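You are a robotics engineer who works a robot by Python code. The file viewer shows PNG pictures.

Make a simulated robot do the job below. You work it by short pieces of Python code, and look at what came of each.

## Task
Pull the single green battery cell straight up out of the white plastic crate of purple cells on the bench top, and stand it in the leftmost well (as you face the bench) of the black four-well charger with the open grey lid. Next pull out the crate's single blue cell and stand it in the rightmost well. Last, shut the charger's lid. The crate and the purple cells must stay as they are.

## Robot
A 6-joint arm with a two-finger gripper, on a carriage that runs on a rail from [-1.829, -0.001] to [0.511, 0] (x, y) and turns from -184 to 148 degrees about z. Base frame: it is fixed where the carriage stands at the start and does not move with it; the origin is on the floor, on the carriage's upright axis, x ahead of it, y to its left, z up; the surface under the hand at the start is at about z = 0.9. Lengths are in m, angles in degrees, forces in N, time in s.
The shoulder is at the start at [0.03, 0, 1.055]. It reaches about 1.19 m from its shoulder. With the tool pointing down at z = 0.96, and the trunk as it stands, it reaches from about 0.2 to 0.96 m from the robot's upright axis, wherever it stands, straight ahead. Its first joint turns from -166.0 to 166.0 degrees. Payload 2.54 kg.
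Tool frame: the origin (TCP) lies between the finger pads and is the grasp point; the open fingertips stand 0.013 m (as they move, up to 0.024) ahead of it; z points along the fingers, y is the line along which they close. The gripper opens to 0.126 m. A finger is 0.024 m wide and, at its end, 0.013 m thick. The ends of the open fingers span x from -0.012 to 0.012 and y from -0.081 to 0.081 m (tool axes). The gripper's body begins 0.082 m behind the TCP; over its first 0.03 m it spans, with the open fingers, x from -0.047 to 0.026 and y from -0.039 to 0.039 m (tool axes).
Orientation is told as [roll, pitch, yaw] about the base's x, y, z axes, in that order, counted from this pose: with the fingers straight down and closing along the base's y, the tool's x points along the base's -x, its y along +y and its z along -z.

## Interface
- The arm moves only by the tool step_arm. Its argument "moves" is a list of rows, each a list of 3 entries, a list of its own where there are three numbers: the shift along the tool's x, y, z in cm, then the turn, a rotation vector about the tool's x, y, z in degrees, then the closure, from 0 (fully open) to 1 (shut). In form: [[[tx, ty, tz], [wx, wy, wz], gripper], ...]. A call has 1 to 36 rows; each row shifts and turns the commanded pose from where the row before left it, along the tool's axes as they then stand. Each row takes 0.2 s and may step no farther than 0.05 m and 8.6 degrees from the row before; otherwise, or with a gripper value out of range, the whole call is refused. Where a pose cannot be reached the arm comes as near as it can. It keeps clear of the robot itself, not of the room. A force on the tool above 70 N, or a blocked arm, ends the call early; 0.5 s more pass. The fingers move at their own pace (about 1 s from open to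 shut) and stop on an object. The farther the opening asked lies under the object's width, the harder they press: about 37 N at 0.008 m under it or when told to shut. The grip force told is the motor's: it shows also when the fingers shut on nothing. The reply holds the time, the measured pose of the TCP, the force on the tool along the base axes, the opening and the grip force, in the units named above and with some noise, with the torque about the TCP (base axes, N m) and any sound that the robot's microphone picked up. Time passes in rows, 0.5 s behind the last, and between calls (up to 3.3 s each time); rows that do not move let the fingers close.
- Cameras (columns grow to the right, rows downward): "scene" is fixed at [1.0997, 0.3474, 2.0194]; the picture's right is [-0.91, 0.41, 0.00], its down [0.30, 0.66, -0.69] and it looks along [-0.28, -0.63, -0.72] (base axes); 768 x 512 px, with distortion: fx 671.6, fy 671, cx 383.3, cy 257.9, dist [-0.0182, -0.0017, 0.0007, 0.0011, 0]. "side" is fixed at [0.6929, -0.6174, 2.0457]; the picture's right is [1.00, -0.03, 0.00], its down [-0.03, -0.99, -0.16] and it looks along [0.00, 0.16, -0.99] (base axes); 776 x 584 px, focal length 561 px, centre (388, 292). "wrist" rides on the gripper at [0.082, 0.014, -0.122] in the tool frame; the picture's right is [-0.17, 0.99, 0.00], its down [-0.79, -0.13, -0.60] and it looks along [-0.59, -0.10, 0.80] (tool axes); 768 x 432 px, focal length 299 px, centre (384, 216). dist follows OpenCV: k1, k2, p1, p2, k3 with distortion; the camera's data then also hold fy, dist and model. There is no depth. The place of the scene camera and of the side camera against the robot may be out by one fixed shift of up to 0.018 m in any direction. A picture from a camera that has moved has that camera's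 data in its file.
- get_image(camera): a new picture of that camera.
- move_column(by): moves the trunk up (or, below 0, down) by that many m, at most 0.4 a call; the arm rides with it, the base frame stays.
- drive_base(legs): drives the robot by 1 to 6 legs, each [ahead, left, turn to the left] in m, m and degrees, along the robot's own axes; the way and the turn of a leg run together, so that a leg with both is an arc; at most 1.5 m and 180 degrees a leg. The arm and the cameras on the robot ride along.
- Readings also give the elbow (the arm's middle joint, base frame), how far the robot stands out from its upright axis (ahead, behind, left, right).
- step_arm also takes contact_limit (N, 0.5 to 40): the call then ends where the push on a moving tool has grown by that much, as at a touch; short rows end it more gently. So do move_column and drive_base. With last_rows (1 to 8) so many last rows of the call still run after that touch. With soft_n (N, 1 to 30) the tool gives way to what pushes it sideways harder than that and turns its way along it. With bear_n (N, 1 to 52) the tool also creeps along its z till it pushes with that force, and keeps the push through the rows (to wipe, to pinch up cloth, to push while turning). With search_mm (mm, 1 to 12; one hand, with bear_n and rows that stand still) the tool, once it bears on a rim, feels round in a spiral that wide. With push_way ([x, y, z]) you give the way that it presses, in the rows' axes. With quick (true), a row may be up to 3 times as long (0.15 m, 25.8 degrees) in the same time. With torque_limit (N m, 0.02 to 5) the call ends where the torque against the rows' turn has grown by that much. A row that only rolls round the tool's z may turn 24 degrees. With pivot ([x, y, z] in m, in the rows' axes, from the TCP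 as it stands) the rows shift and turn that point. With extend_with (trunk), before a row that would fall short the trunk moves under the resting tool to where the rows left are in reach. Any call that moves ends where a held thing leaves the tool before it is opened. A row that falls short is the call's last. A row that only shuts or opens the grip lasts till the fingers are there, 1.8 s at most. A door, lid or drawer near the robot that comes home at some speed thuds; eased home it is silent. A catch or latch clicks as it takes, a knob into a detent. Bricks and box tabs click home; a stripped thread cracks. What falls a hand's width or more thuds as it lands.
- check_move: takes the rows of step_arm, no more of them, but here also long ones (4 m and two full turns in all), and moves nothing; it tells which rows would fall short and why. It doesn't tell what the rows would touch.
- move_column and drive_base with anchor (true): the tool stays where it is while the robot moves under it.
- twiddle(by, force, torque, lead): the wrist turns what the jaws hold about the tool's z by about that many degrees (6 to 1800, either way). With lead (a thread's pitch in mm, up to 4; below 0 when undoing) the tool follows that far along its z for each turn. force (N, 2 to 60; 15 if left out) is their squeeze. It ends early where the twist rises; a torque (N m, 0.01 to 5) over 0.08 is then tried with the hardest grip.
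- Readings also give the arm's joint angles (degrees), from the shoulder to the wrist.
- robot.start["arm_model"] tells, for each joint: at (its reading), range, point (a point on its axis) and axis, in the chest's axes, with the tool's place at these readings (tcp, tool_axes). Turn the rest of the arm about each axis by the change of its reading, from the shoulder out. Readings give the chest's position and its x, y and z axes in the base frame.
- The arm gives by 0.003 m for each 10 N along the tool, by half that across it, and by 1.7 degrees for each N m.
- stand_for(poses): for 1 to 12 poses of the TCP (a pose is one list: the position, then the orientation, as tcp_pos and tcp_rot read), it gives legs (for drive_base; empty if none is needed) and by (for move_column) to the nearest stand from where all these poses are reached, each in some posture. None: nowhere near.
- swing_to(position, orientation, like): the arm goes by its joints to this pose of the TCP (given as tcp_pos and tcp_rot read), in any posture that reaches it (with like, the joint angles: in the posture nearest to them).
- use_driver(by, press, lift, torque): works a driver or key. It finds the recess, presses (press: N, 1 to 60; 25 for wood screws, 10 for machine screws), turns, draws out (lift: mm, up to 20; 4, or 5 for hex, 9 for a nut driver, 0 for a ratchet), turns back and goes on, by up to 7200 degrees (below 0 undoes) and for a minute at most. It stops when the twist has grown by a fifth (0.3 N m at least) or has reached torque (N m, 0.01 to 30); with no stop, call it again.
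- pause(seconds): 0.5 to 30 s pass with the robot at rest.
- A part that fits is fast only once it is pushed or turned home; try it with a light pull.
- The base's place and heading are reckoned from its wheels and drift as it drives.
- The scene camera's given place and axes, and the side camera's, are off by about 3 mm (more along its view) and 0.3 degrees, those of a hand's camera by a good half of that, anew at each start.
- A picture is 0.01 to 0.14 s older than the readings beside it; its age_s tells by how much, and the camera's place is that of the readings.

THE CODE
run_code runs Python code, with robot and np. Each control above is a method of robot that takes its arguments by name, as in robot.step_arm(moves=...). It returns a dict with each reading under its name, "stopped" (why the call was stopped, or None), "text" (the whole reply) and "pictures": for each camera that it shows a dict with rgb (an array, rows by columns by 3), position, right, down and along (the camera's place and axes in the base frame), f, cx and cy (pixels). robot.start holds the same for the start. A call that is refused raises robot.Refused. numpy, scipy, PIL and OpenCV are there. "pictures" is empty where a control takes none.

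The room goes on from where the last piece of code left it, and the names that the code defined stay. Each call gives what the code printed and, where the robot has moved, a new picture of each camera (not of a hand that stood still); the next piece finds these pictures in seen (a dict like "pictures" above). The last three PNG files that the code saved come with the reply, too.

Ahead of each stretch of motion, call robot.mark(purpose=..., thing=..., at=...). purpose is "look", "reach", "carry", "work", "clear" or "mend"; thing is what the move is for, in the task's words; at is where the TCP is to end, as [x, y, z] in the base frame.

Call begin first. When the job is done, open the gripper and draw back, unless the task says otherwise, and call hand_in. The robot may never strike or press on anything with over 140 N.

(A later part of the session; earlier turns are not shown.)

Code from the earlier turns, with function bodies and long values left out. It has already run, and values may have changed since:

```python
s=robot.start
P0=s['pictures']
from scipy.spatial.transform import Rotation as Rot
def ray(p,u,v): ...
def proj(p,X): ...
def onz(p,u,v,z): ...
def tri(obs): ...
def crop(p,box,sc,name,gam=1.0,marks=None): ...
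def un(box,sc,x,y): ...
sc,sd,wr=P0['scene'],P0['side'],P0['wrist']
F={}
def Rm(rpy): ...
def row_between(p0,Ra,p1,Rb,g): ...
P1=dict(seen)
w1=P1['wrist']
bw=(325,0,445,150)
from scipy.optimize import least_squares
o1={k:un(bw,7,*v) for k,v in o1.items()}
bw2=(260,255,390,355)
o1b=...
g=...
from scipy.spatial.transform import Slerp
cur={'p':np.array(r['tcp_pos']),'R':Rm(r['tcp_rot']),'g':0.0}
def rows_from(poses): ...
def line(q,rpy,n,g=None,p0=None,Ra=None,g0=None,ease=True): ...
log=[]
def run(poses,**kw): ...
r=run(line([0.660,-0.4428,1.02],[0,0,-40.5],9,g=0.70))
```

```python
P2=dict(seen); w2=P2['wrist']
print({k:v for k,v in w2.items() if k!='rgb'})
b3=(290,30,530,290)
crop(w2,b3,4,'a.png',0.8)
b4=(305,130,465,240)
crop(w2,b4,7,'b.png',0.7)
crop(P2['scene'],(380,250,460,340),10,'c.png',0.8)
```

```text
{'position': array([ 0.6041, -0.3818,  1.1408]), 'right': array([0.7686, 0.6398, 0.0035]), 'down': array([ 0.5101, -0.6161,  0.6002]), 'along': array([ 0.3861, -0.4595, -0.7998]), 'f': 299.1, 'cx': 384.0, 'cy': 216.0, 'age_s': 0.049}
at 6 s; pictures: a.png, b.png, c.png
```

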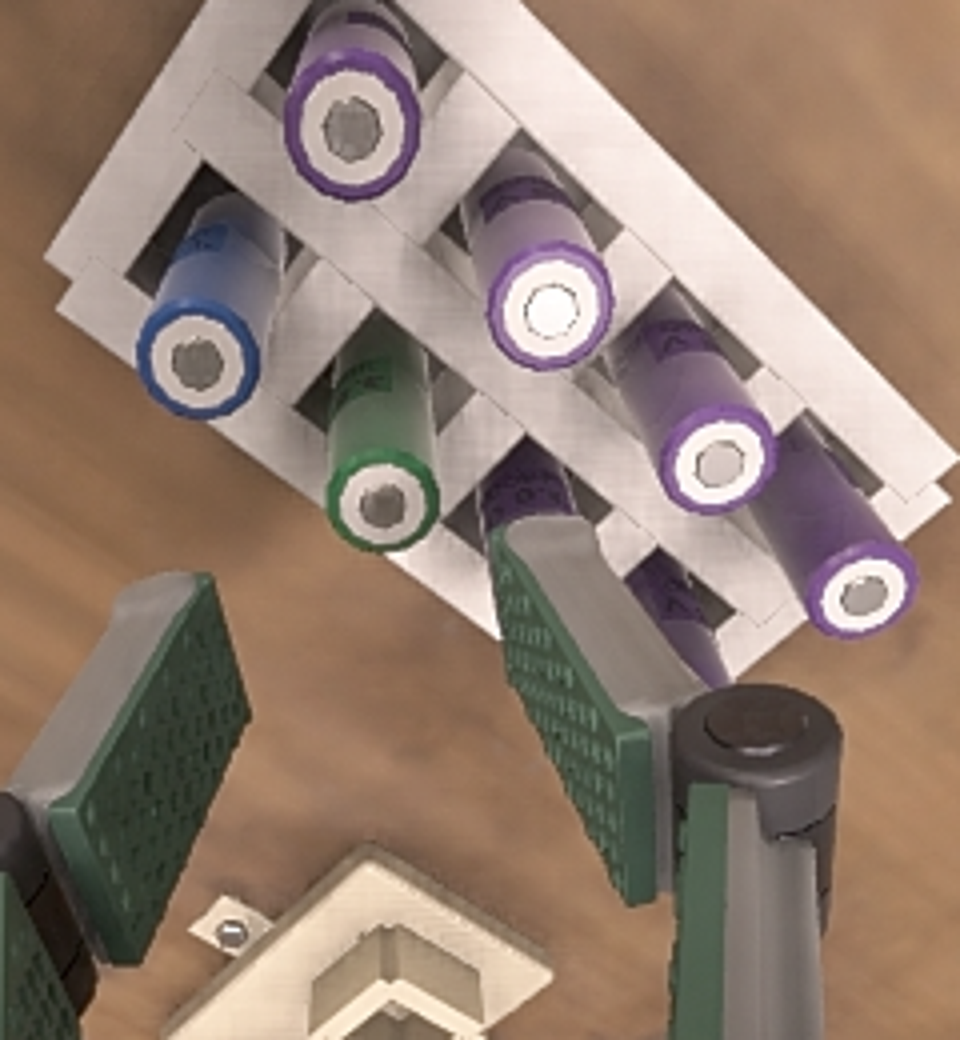

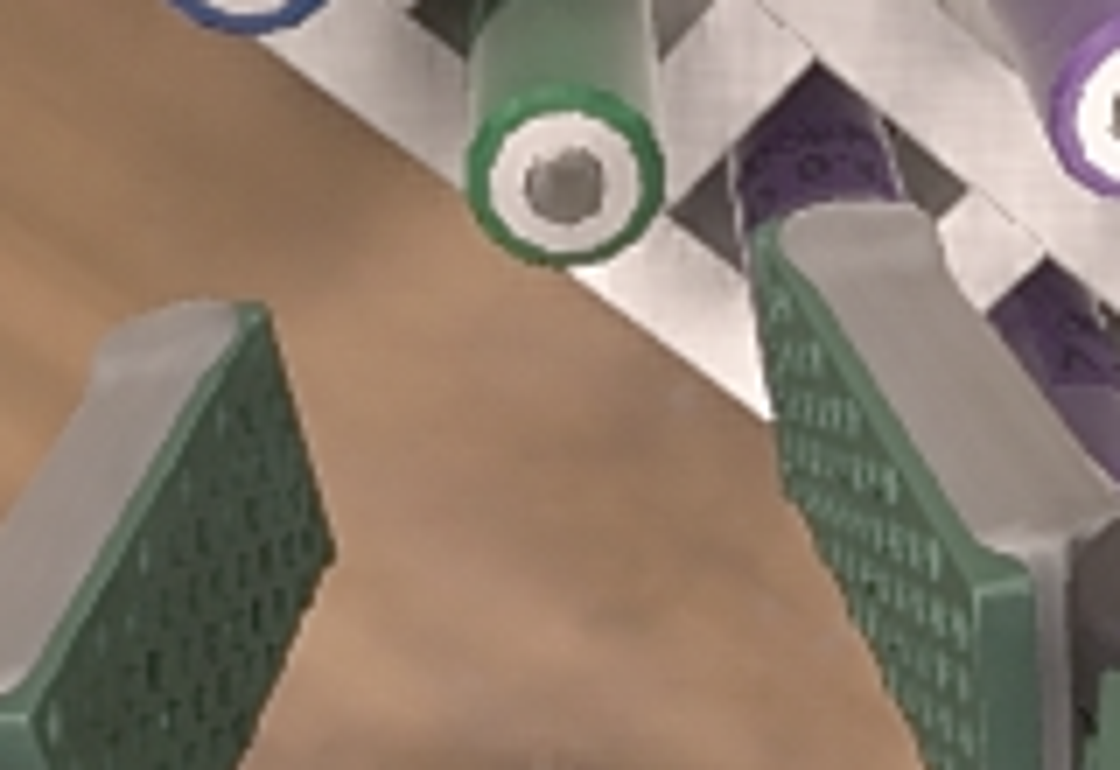

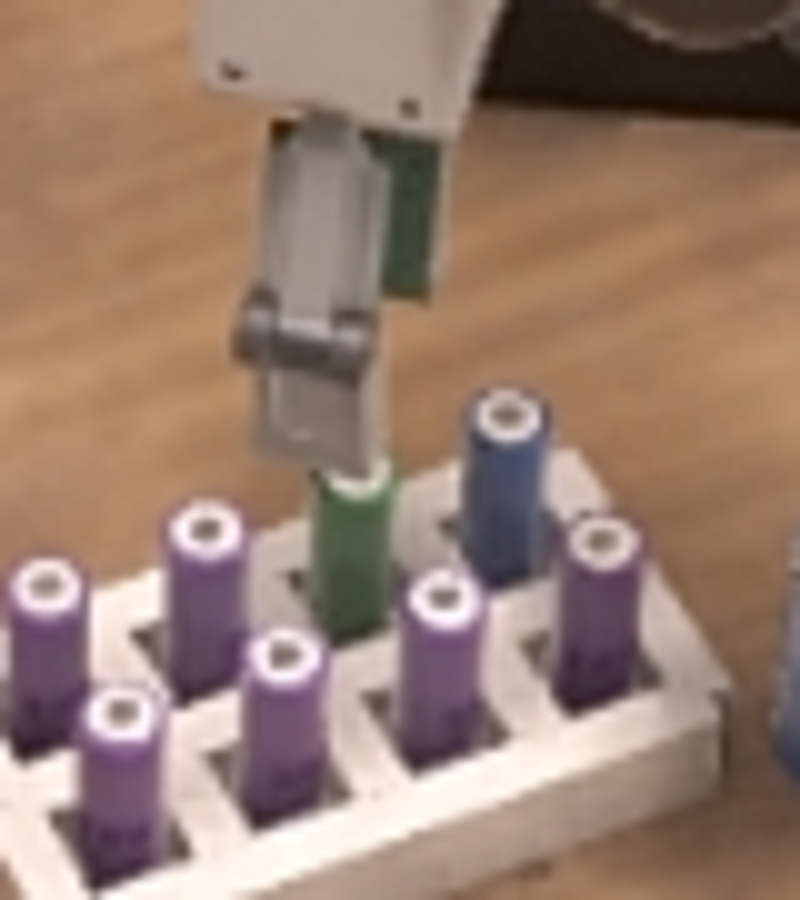

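```python
# camera axes in tool frame, averaged from the readings so far
Rs=[]
for pic,rr in ((P0['wrist'],s),(w1,{'tcp_rot':[0.1,0.1,0.3],'tcp_pos':[0.6957,-0.4263,1.1584]}),(w2,r)):
    R=Rm(rr['tcp_rot']);C=np.stack([pic['right'],pic['down'],pic['along']],1);Rs.append(R.T@C)
    print(R.T@(pic['position']-rr['tcp_pos']),(R.T@C).T.ravel())
Rc=Rot.from_matrix(Rs).mean().as_matrix()
def camT(pos): return {'position':np.array(pos),'right':Rc[:,0],'down':Rc[:,1],'along':Rc[:,2],'f':299.1,'cx':384.,'cy':216.}
pc=[un(b4,7,266,308),un(b4,7,335,555),un(b4,7,755,232),un(b4,7,783,490),un(b3,4,77,807),un(b3,4,137,962),un(b3,4,617,738),un(b3,4,623,900)]
def model(x):
    hw,h,zt,zu=x[2:6]
    return np.array([[hw,-h,zt],[-hw,-h,zt],[hw,h,zt],[-hw,h,zt],[hw,-h,zu],[-hw,-h,zu],[hw,h,zu],[-hw,h,zu]])
f=lambda x:np.r_[(proj(camT([x[0],x[1],-0.122]),model(x))-pc).ravel(),(x[4]-0.0235)*3000]
res=least_squares(f,[0.082,0.014,0.012,0.018,0.024,-0.02]);print(res.x,np.round(res.fun,1))
o2={k:un(b3,4,*v) for k,v in {'blue':(198,360),'green':(383,502),'p_f1':(353,127),'p_f2':(551,309),'p_f3':(718,461),'p_f4':(863,592)}.items()}
for k in o2: print(k,*tri([(w1,*o1[k]),(w2,*o2[k])]))
for cp in ([0.082,0.014,-0.122],[res.x[0],res.x[1],-0.122]):
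    ct=camT(cp)
    def Tx(x,k):
        d=F[k]-F['green'];d[2]=0
        return x[:3]+Rm([0,0,x[3]]).T@d
    g=lambda x:np.concatenate([proj(ct,Tx(x,k))[0]-o2[k] for k in o2])
    r2=least_squares(g,[0,0,0.05,-40.5]);print(cp,r2.x,np.round(r2.fun,1))
    for k in o2: print('  ',k,onz(ct,*o2[k],r2.x[2]))
```

```text
[ 0.0799  0.0125 -0.1205] [-0.1652  0.9863  0.0007 -0.7912 -0.1322 -0.5969 -0.5887 -0.0992  0.8022]
[ 0.0829  0.0123 -0.122 ] [-0.1667  0.986   0.0016 -0.7903 -0.1326 -0.5982 -0.5897 -0.101   0.8014]
[ 0.0807  0.0131 -0.1222] [-0.1672  0.986   0.0008 -0.7914 -0.1337 -0.5965 -0.588  -0.1004  0.8025]
[ 0.0849  0.0164  0.0117  0.0246  0.0235 -0.027 ] [-9.7 -0.5 -9.1 -1.4 10.  -3.2  9.7 -3.7  7.1  0.7  7.4  0.5 -8.4  2.1
 -6.4  3.3  0. ]
blue [ 0.6236 -0.4431  0.9693] [0.0013, 0.0013]
green [ 0.6591 -0.4436  0.9669] [0.0013, 0.0013]
p_f1 [ 0.6219 -0.4052  0.9685] [0.0014, 0.0014]
p_f2 [ 0.6585 -0.4054  0.9655] [0.0012, 0.0012]
p_f3 [ 0.6953 -0.4054  0.9644] [0.0011, 0.0011]
p_f4 [ 0.7326 -0.4054  0.9636] [0.001, 0.001]
[0.082, 0.014, -0.122] [  0.0021   0.0011   0.0499 -40.4839] [ 0.6  0.1 -0.1  0.4 -0.4 -0.2  0.  -0.3  0.2 -0.1 -0.3  0.2]
   blue [ 0.0287 -0.0215  0.0499]
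   green [0.0024 0.0012 0.0499]
   p_f1 [0.0548 0.0059 0.0499]
   p_f2 [0.0274 0.0293 0.0499]
   p_f3 [0.0006 0.0525 0.0499]
   p_f4 [-0.0264  0.0759  0.0499]
[np.float64(0.08485696875416843), np.float64(0.0163980396894712), -0.122] [  0.0049   0.0035   0.0499 -40.4839] [ 0.6  0.1 -0.1  0.4 -0.4 -0.2  0.  -0.3  0.2 -0.1 -0.3  0.2]
   blue [ 0.0315 -0.0191  0.0499]
   green [0.0052 0.0036 0.0499]
   p_f1 [0.0576 0.0083 0.0499]
   p_f2 [0.0303 0.0317 0.0499]
   p_f3 [0.0034 0.0549 0.0499]
   p_f4 [-0.0235  0.0783  0.0499]
at 6 s; pictures: none, as the robot has not moved
```

```python
def model(x):
    hw,h,zt,zu,hu=x[2:7]
    return np.array([[hw,-h,zt],[-hw,-h,zt],[hw,h,zt],[-hw,h,zt],[hw,-hu,zu],[-hw,-hu,zu],[hw,hu,zu],[-hw,hu,zu]])
for zt in (0.020,0.022,0.024):
    f=lambda x:np.r_[(proj(camT([x[0],x[1],-0.122]),model(x))-pc).ravel(),(x[4]-zt)*3000]
    res=least_squares(f,[0.082,0.014,0.012,0.018,0.024,-0.02,0.025]);print(res.x,np.round(res.fun,1))
crop(w2,(240,150,520,350),4,'a.png',0.7)
```

```text
[ 0.0842  0.0163  0.0115  0.0187  0.02   -0.0267  0.0277] [-0.2  0.2 -0.2 -0.5 -0.4  0.5  0.1 -0.1 -0.3  0.2  0.5 -0.4 -0.4 -0.5
  0.7  0.6 -0. ]
[ 0.0854  0.0165  0.0117  0.019   0.022  -0.0253  0.0281] [-0.2  0.2 -0.2 -0.5 -0.4  0.5  0.1 -0.1 -0.3  0.2  0.5 -0.4 -0.4 -0.5
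  0.7  0.6 -0. ]
[ 0.0865  0.0168  0.0118  0.0193  0.024  -0.024   0.0285] [-0.2  0.2 -0.2 -0.5 -0.4  0.5  0.1 -0.1 -0.3  0.2  0.5 -0.4 -0.4 -0.5
  0.7  0.6 -0. ]
at 6 s; pictures: a.png
```

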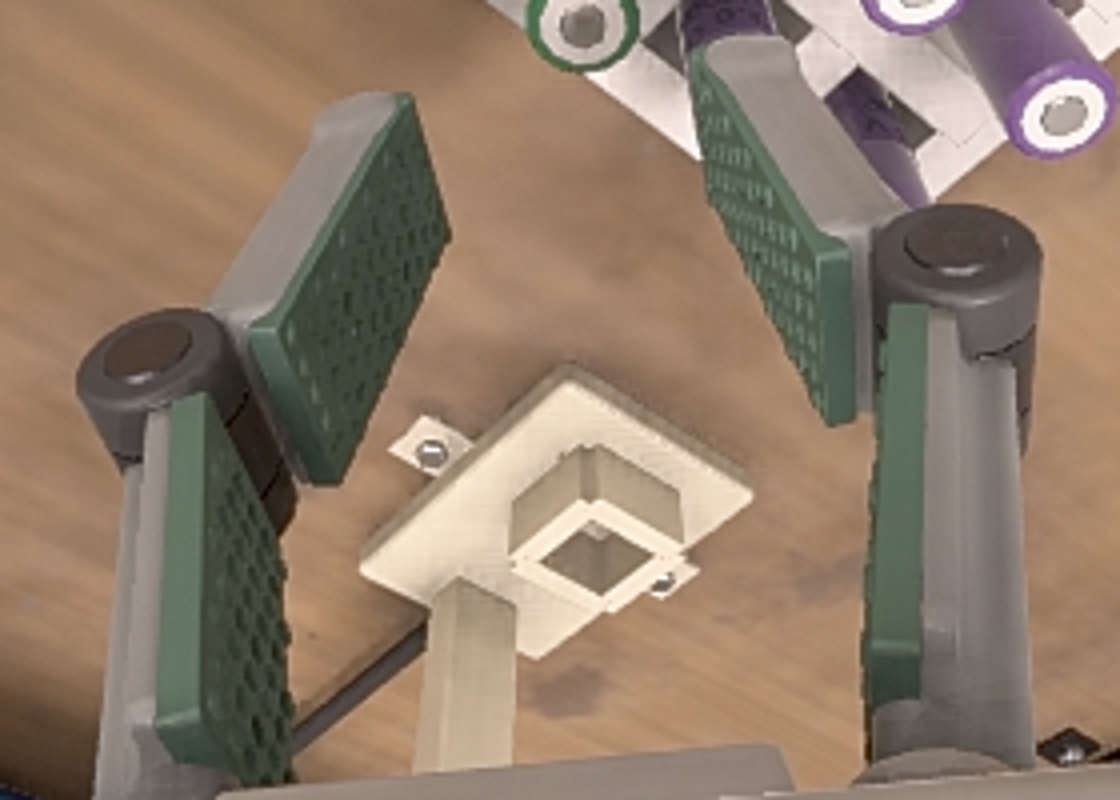

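```python
CT=camT([0.0850,0.0164,-0.122])
def wcam(p,R):
    return {'position':np.array(p)+R@CT['position'],'right':R@Rc[:,0],'down':R@Rc[:,1],'along':R@Rc[:,2],'f':299.1,'cx':384.,'cy':216.}
R=cur['R'];tgt=cur['p']+R@np.array([0.0050,0.0035,0.050])
mid=cur['p']+R@np.array([0.0050,0.0035,0.016])
robot.mark(purpose="reach",thing="green battery cell",at=list(map(float,tgt)))
ps=line(mid,None,2,g=0.75,ease=False);ps+=line(tgt,None,4,g=0.75,p0=mid,g0=0.75,ease=False)
r=run(ps,contact_limit=4)
w=robot.get_image(camera='wrist')['pictures']['wrist'];crop(w,(280,70,520,310),4,'a.png',0.8)
```

```text
cmd [ 0.6585 -0.4369  0.97  ] | stopped: None
time: 8.3
tcp_pos: [0.6572, -0.4387, 0.9704]
tcp_rot: [0.1, -0.3, -40.6]
ft_force: [0.4, 0.2, -0.2]
ft_torque: [0.02, 0.01, -0.03]
gripper_width: 0.0297
finger_force: 0.3
joint angles: [74.9, 7.8, 0.0, 134.8, 0.3, 89.8, -33.9]
joints allow a turn about the tool's z of: [200.0, -130.0]
robot x, y, heading: [0.5062, 0.0008, 0.5]
at 8 s; pictures: scene, wrist, side, a.png
```

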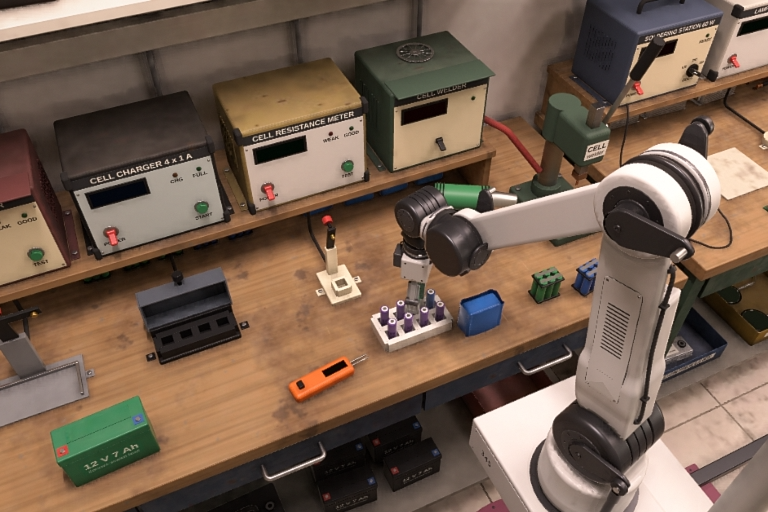

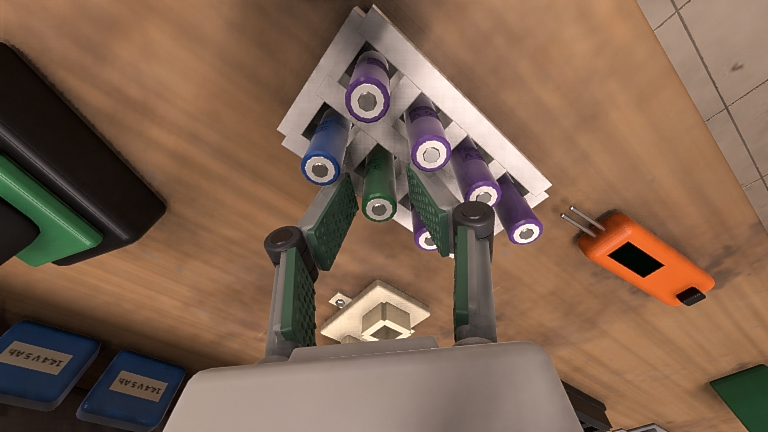

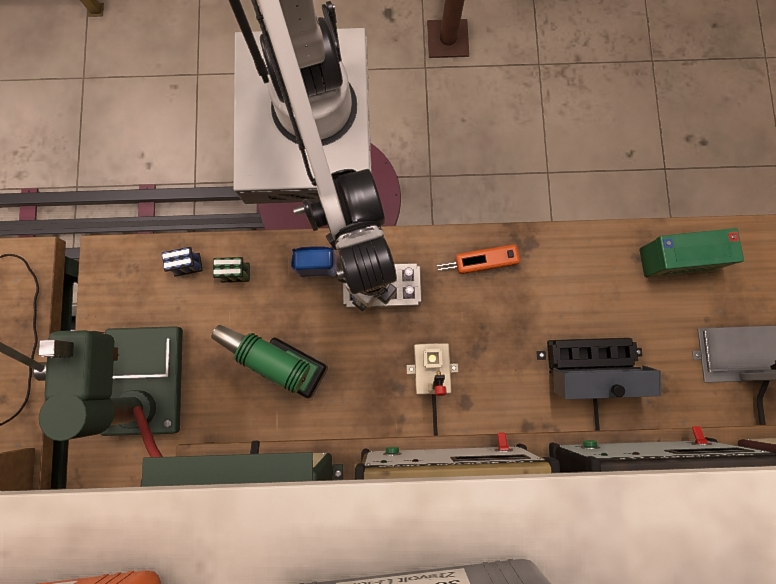

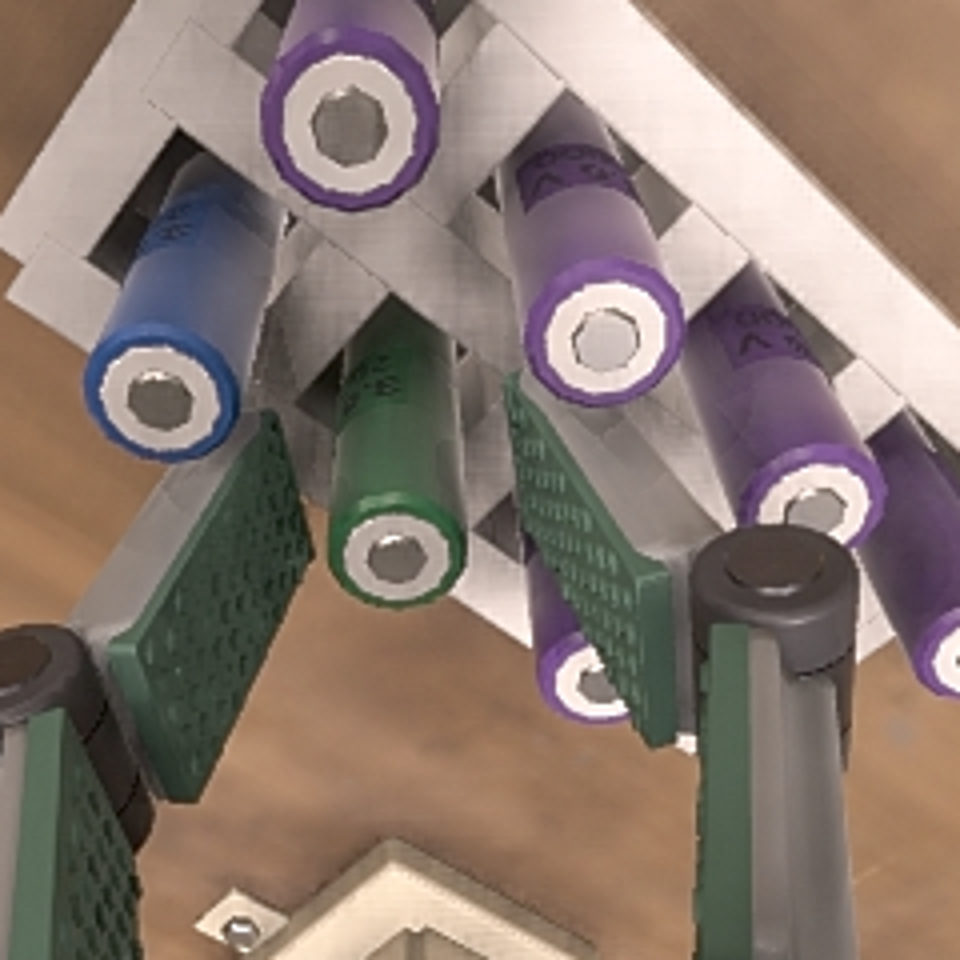

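```python
w3=w;b5=(280,70,520,310)
o3={k:un(b5,4,*v) for k,v in {'blue':(160,396),'green':(397,554),'p_f1':(350,122),'p_f2':(605,338)}.items()}
def Tx(x,k):
    d=F[k]-F['green'];d[2]=0
    return x[:3]+Rm([0,0,x[3]]).T@d
r2=least_squares(lambda x:np.concatenate([proj(CT,Tx(x,k))[0]-o3[k] for k in o3]),[0,0,0.0,-40.5]);print(r2.x,np.round(r2.fun,1))
G3={k:onz(CT,*o3[k],r2.x[2]) for k in o3};print(G3)
print(onz(CT,*un(b5,4,390,294),0.036),onz(CT,*un(b5,4,298,400),0.036),onz(CT,*un(b5,4,466,354),0.036))
pick_green=cur['p'].copy()
if np.linalg.norm(G3['green'][:2])<0.0022:
    robot.mark(purpose="reach",thing="green battery cell",at=list(map(float,cur['p'])))
    r=run([(cur['p'],cur['R'],0.94)])
    w=robot.get_image(camera='wrist')['pictures']['wrist'];crop(w,b5,4,'a.png',0.8)
```

```text
[ -0.0002  -0.0011   0.001  -40.256 ] [ 0.7 -0.2 -0.6  0.5 -0.3 -0.1  0.1 -0.2]
{'blue': array([ 0.0264, -0.0236,  0.001 ]), 'green': array([ 0.0001, -0.0007,  0.001 ]), 'p_f1': array([0.0526, 0.0039, 0.001 ]), 'p_f2': array([0.0251, 0.0272, 0.001 ])}
[0.0197 0.0013 0.036 ] [ 0.0057 -0.0151  0.036 ] [0.0089 0.0104 0.036 ]
cmd [ 0.6585 -0.4369  0.97  ] | stopped: None
time: 9.1
tcp_pos: [0.6572, -0.4386, 0.9699]
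tcp_rot: [0.1, -0.3, -40.6]
ft_force: [-0.3, -0.3, -0.3]
mean force: [-0.18, 0.47, 0.41]
ft_torque: [-0.02, 0.0, -0.01]
gripper_width: 0.0169
finger_force: 36.5
joint angles: [74.9, 7.9, 0.0, 134.9, 0.3, 89.8, -34.0]
joints allow a turn about the tool's z of: [200.0, -130.0]
robot x, y, heading: [0.5062, 0.0008, 0.5]
at 9 s; pictures: scene, wrist, side, a.png
```

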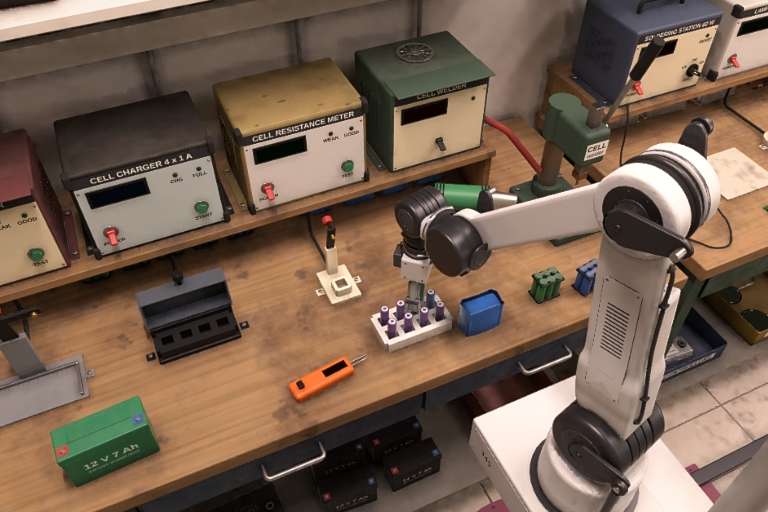

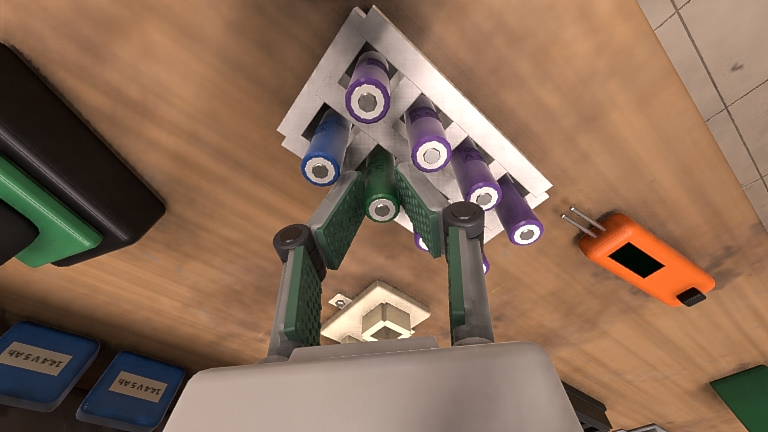

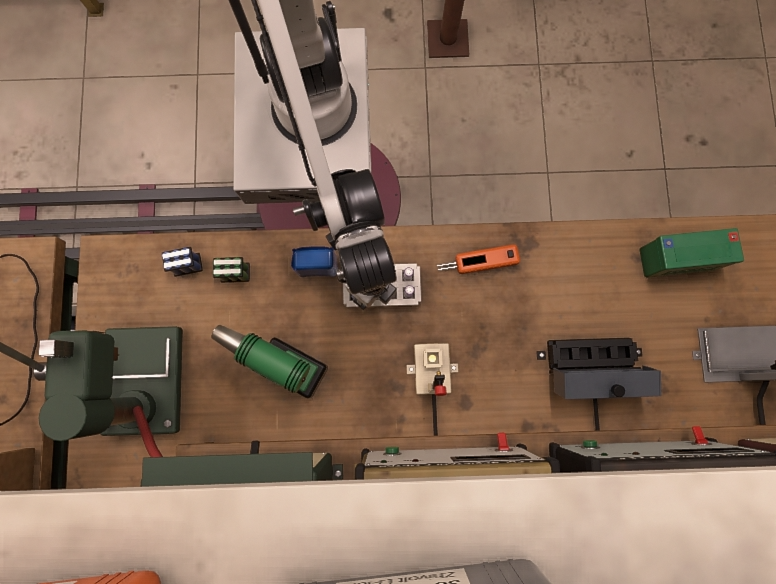

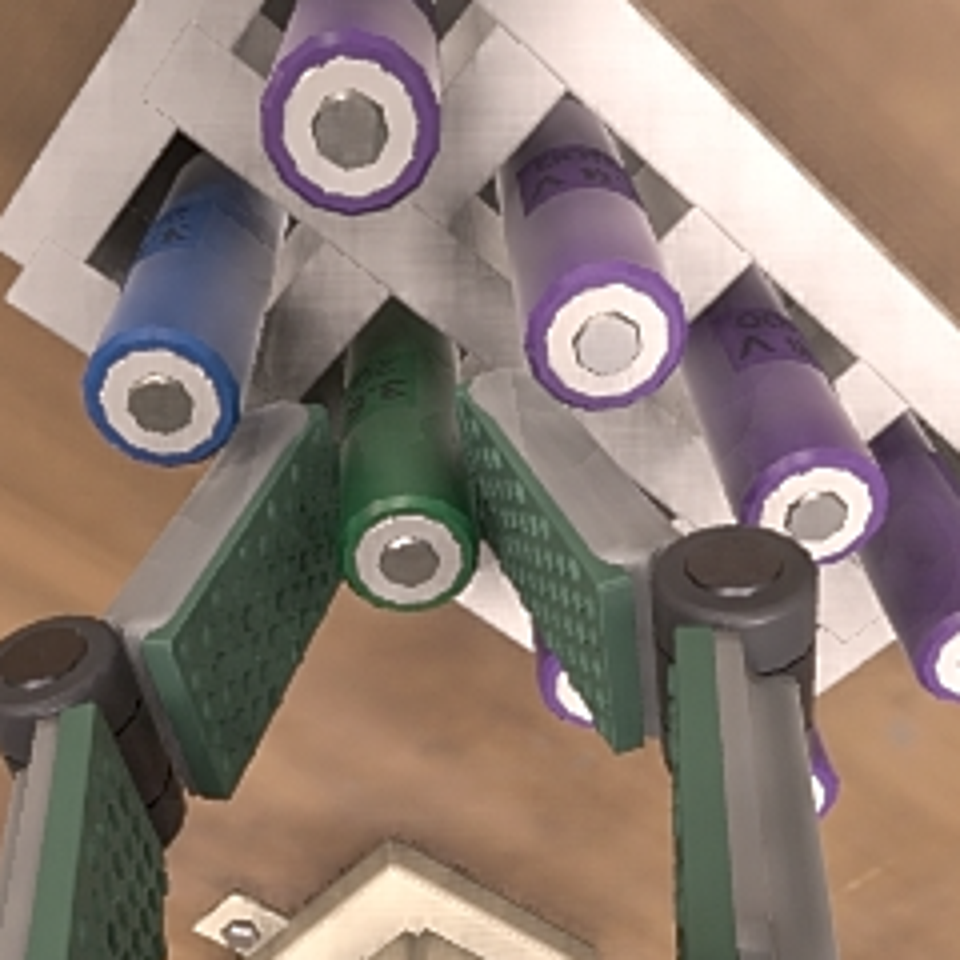

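```python
SH=np.array([-0.012,0.0045,-0.003])
print('tester knob',tri([(sc,327,219),(sd,440,391)]))
def spline_path(pts,rpy_end,n,g=None,rot_win=(0.15,0.9),g_win=(0.0,0.6),ease='both'):
    # smooth path through a polyline with rounded corners (Chaikin), eased in time
    P=np.array([cur['p']]+[np.array(q,float) for q in pts])
    for _ in range(4):
        Q=[P[0]]
        for i in range(len(P)-1):
            a,b=P[i],P[i+1];L=np.linalg.norm(b-a);c=min(0.25,0.03/max(L,1e-6))
            if i>0:Q.append(a+(b-a)*c)
            if i<len(P)-2:Q.append(b+(a-b)*c)
        Q.append(P[-1]);P=np.array(Q)
    S=np.r_[0,np.cumsum(np.linalg.norm(np.diff(P,axis=0),axis=1))]
    t=(np.arange(n)+0.5)/n
    v=np.minimum(1,np.minimum((t/0.25+ (0.25 if ease=='out' else 0.08)),(1-t)/0.3+0.05));u=np.cumsum(v)/v.sum()
    sl=Slerp([0,1],Rot.from_matrix([cur['R'],Rm(rpy_end) if rpy_end is not None else cur['R']]))
    g=cur['g'] if g is None else g;out=[]
    for ui in u:
        q=np.array([np.interp(ui*S[-1],S,P[:,k]) for k in range(3)])
        a=np.clip((ui-rot_win[0])/(rot_win[1]-rot_win[0]),0,1);a=a*a*(3-2*a)
        b=np.clip((ui-g_win[0])/(g_win[1]-g_win[0]),0,1)
        out.append((q,sl(a).as_matrix(),cur['g']+(g-cur['g'])*b))
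    rows=rows_from(out)
    print('max step',max(np.linalg.norm(x[0]) for x in rows),max(np.linalg.norm(x[1]) for x in rows))
    return out
robot.mark(purpose="work",thing="green battery cell",at=list(map(float,cur['p']+[0,0,0.036])))
r=run(line(cur['p']+[0,0,0.036],None,4,ease=False),contact_limit=3.5)
if r['stopped'] is None and r['gripper_width']>0.014:
    hov=F['w_left']+SH;hov[2]=1.02
    robot.mark(purpose="carry",thing="green battery cell",at=list(map(float,hov)))
    p=cur['p']
    ps=spline_path([[p[0],p[1],1.075],[hov[0]-0.03,hov[1]+0.015,1.065],hov],[0,0,-90],20,ease='out')
    print(np.array([q[0] for q in ps[:6]]))
    r=run(ps)
    w=robot.get_image(camera='wrist')['pictures']['wrist'];b6=(160,20,500,260);crop(w,b6,3,'a.png',0.6)
```

```text
tester knob (array([ 0.7835, -0.6339,  1.0688]), [0.002, 0.002])
cmd [ 0.6585 -0.4369  1.006 ] | stopped: None
time: 11.0
tcp_pos: [0.6574, -0.4379, 1.0041]
tcp_rot: [0.1, -0.3, -40.6]
ft_force: [1.3, -0.2, -0.7]
ft_torque: [-0.02, 0.03, 0.02]
gripper_width: 0.0169
finger_force: 36.4
joint angles: [74.8, 4.2, 0.0, 129.1, 0.3, 89.8, -33.9]
joints allow a turn about the tool's z of: [200.0, -130.0]
robot x, y, heading: [0.5062, 0.0008, 0.5]
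max step 3.615308350472948 6.2010919114022185
[[ 0.6585 -0.4369  1.0187]
 [ 0.6589 -0.437   1.0385]
 [ 0.6687 -0.4394  1.0629]
 [ 0.7002 -0.4472  1.0721]
 [ 0.7353 -0.4559  1.073 ]
 [ 0.7704 -0.4646  1.0725]]
cmd [ 1.1481 -0.5657  1.02  ] | stopped: None
time: 15.5
tcp_pos: [1.1471, -0.5672, 1.0206]
tcp_rot: [0.3, -0.2, -89.8]
ft_force: [-0.6, 0.5, -0.9]
ft_torque: [0.0, -0.01, 0.05]
gripper_width: 0.0169
finger_force: 36.1
joint angles: [43.0, 48.0, 0.0, 103.8, 0.0, 89.7, 47.1]
joints allow a turn about the tool's z of: [120.0, -220.0]
robot x, y, heading: [0.5062, 0.0008, 0.5]
at 15 s; pictures: scene, wrist, side, a.png
```

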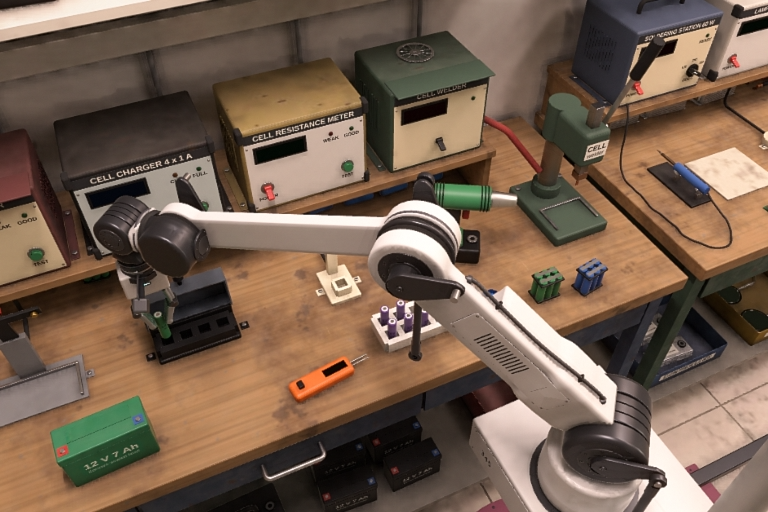

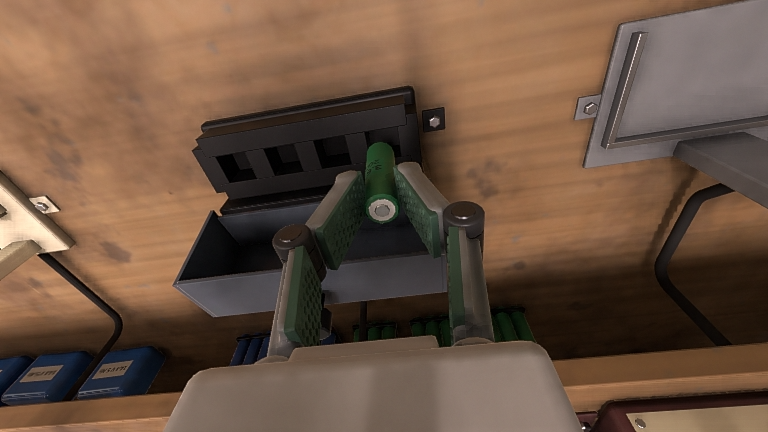

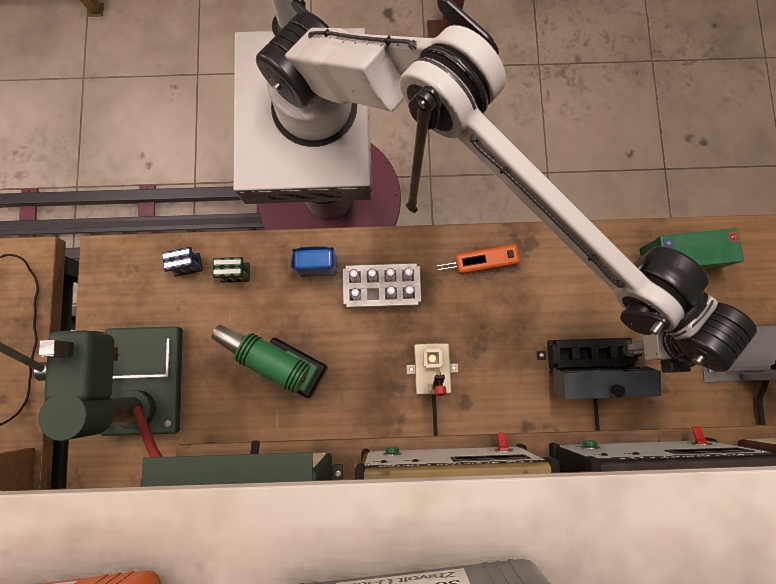

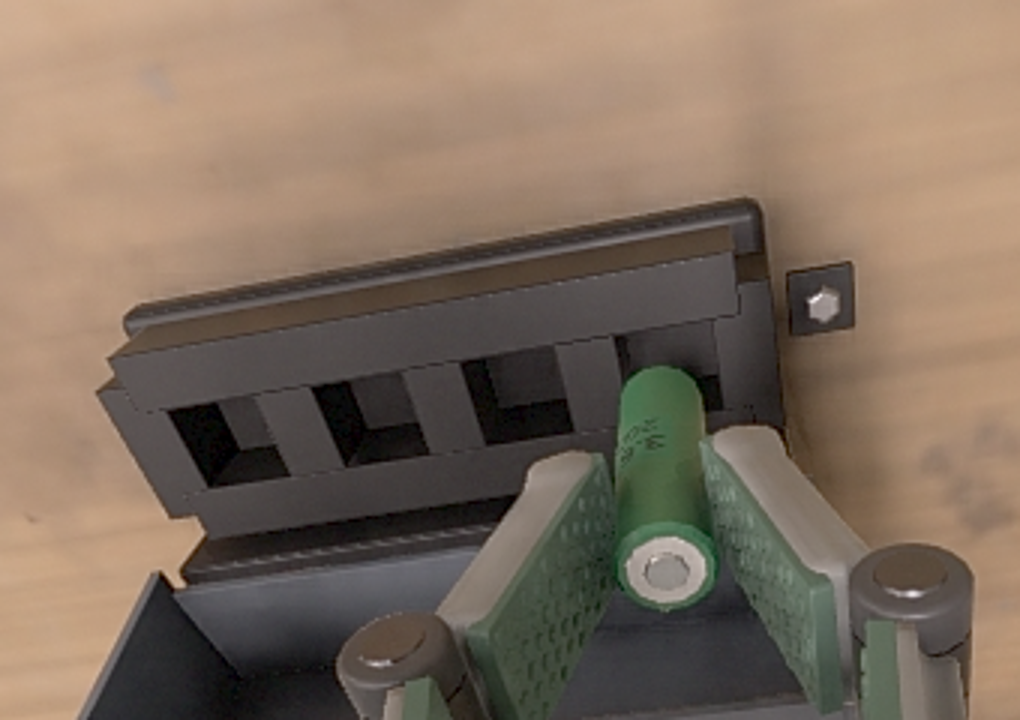

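```python
w4=w;P4=dict(seen)
b7=(305,115,415,235);crop(w4,b7,9,'a.png',0.5)
b8=(185,125,315,215);crop(w4,b8,8,'b.png',0.5)
crop(P4['scene'],(130,285,210,365),11,'c.png',0.55)
```

```text
at 15 s; pictures: a.png, b.png, c.png
```

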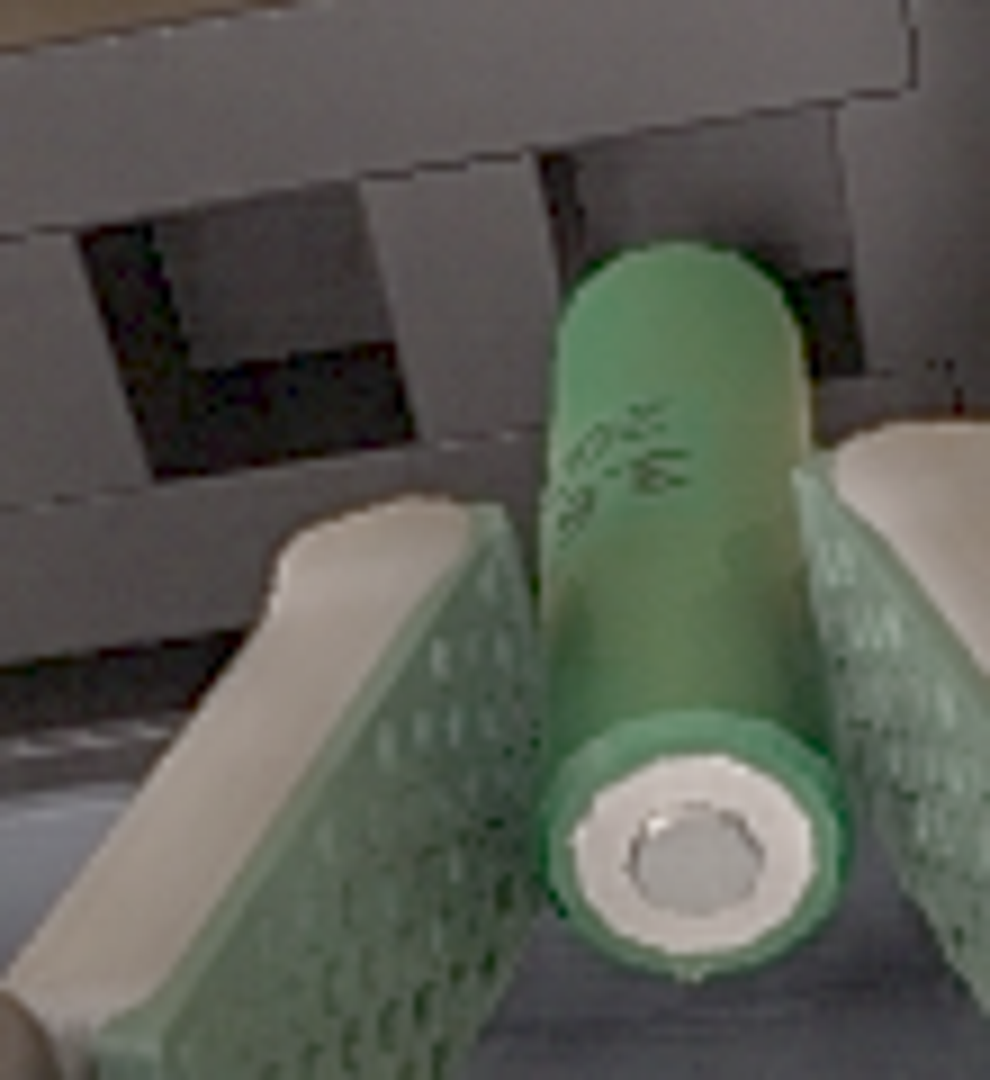

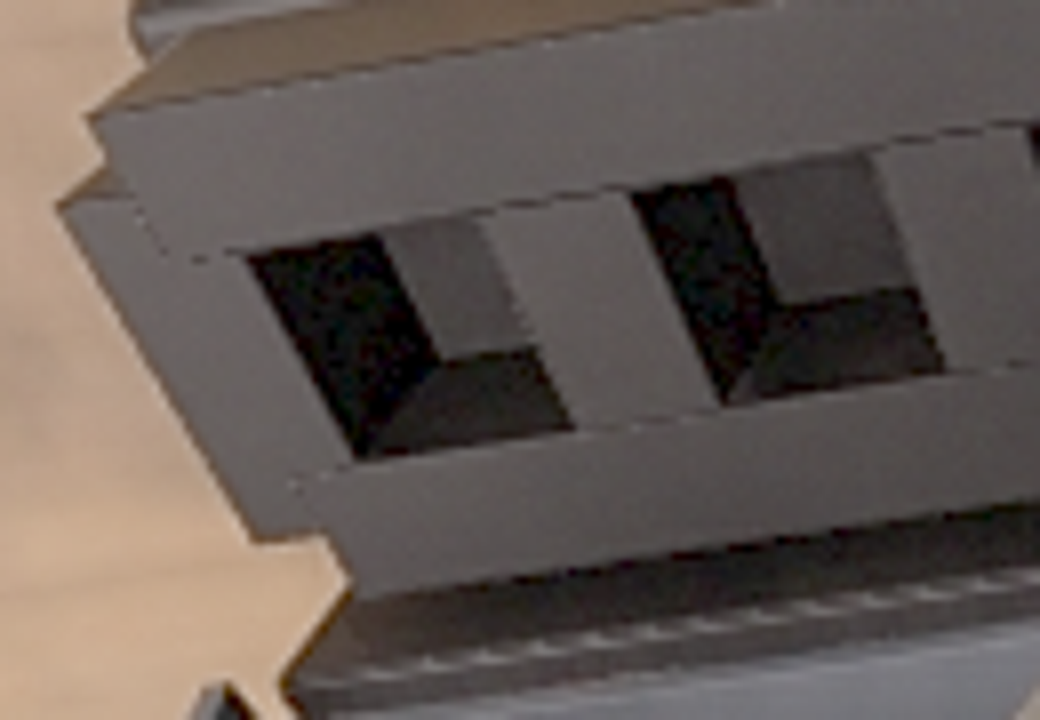

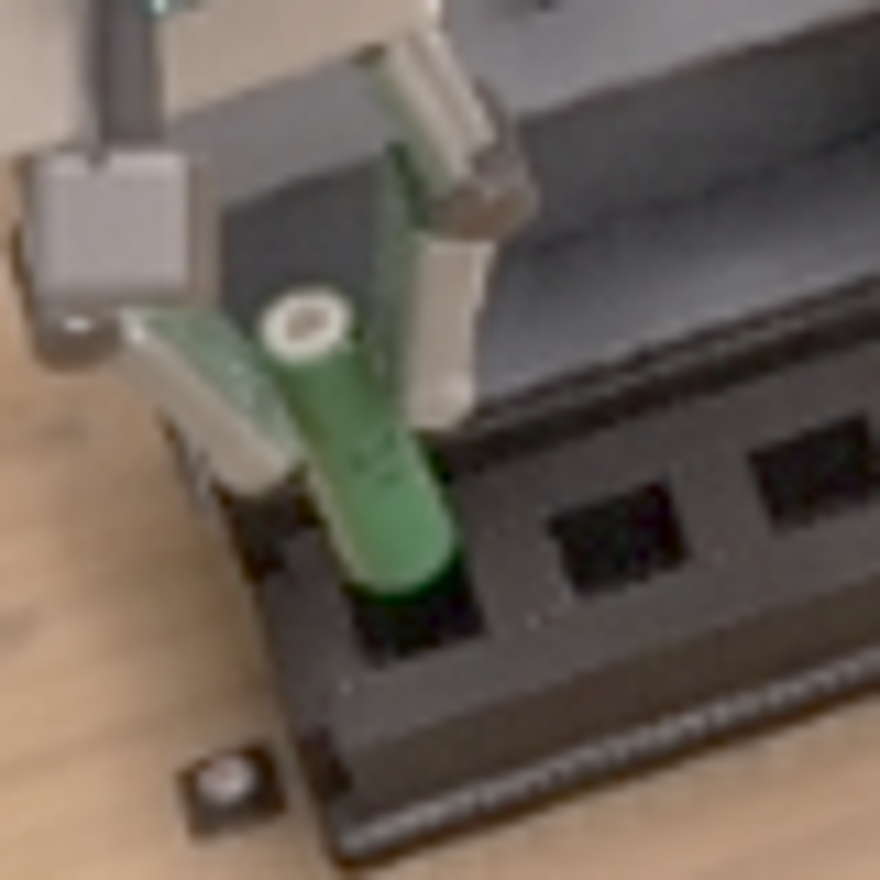

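```python
# corners: (well index 0=left.., sx(+ = toward camera/front), sy(+ = left/base +x))
wc=[(0,1,-1,un(b7,9,533,155)),(0,1,1,un(b7,9,836,104)),(0,-1,1,un(b7,9,864,375)),
(1,1,-1,un(b7,9,76,232)),(1,1,1,un(b7,9,356,182)),(1,-1,1,un(b7,9,416,444)),(1,-1,-1,un(b7,9,154,483)),
(2,1,-1,un(b8,8,628,192)),(2,1,1,un(b8,8,870,150)),(2,-1,1,un(b8,8,946,372)),(2,-1,-1,un(b8,8,724,408)),
(3,1,-1,un(b8,8,245,255)),(3,1,1,un(b8,8,478,214)),(3,-1,1,un(b8,8,577,429)),(3,-1,-1,un(b8,8,356,463))]
fl=[(1,-1,-1,un(b7,9,192,370)),(2,-1,-1,un(b8,8,778,306)),(3,-1,-1,un(b8,8,442,362))]
def wpt(x,i,sx,sy,dz=0):
    a=np.radians(x[3]);ex=np.array([np.cos(a),np.sin(a),0]);ey=np.array([-np.sin(a),np.cos(a),0])
    return x[:3]+ex*sx*x[4]+ey*(sy*x[4]-i*0.038)+[0,0,dz]
f=lambda x:np.concatenate([proj(CT,wpt(x,i,a,b))[0]-uv for i,a,b,uv in wc]+[proj(CT,wpt(x,i,a,b,x[5]))[0]-uv for i,a,b,uv in fl])
rw=least_squares(f,[0,0,0.086,0,0.012,0.025]);print(rw.x,np.round(rw.fun,1))
top=onz(CT,*un(b7,9,694,853),0.001);print('top',top)
def circ_fit(pts,z):
    X=np.array([onz(CT,*q,z)[:2] for q in pts])
    rr=least_squares(lambda c:np.linalg.norm(X-c[:2],axis=1)-c[2],[0,0,0.009]);return rr.x
bot=[un(b7,9,*q) for q in [(558,340),(575,295),(620,258),(680,241),(740,255),(785,300),(803,350)]]
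for z in (0.062,0.064,0.066):print('bottom',z,circ_fit(bot,z))
print('top ring',circ_fit([un(b7,9,*q) for q in [(541,850),(590,750),(695,712),(800,750),(851,840),(800,940),(695,976),(590,940)]],0.002))
```

```text
[-0.0018  0.0008  0.084   0.0612  0.0115  0.0214] [ 0.5 -0.1 -1.   0.3  0.2 -0.  -0.2 -0.3 -0.3  0.2  0.4 -0.1  0.3  0.1
 -0.1 -0.4 -0.4  0.   0.4  0.1 -0.2 -0.1 -0.3 -0.4 -0.5  0.   0.1  0.1
  0.3  0.   0.4  0.4  0.6  0.2  0.  -0.1]
top [-0.0009  0.0005  0.001 ]
bottom 0.062 [ 0.0008 -0.0007  0.0091]
bottom 0.064 [-0.0001 -0.0008  0.0092]
bottom 0.066 [-0.0011 -0.001   0.0093]
top ring [-0.0014  0.0006  0.0089]
at 15 s; pictures: none, as the robot has not moved
```

```python
hovL=cur['p'].copy();R=cur['R']
off=np.array([-0.001,0.0013,0])
ps=[(hovL+R@(off+[0,0,dz]),R,cur['g']) for dz in (0.006,0.013,0.02,0.027,0.033,0.0365,0.0385,0.0395,0.0405,0.0415,0.0425)]
robot.mark(purpose="carry",thing="green battery cell",at=list(map(float,hovL+R@(off+[0,0,0.040]))))
r=run(ps,contact_limit=3)
w=robot.get_image(camera='wrist')['pictures']['wrist'];crop(w,(280,110,480,270),5,'a.png',0.55)
```

```text
cmd [ 1.1494 -0.5667  0.9775] | stopped: None
time: 18.5
tcp_pos: [1.1486, -0.5681, 0.9782]
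tcp_rot: [0.3, -0.3, -89.8]
ft_force: [-0.1, -0.5, -0.1]
ft_torque: [-0.01, -0.01, -0.01]
gripper_width: 0.0169
finger_force: 36.1
joint angles: [43.0, 50.0, 0.0, 108.0, -0.1, 89.7, 47.1]
joints allow a turn about the tool's z of: [120.0, -220.0]
robot x, y, heading: [0.5062, 0.0008, 0.5]
at 18 s; pictures: scene, wrist, side, a.png
```

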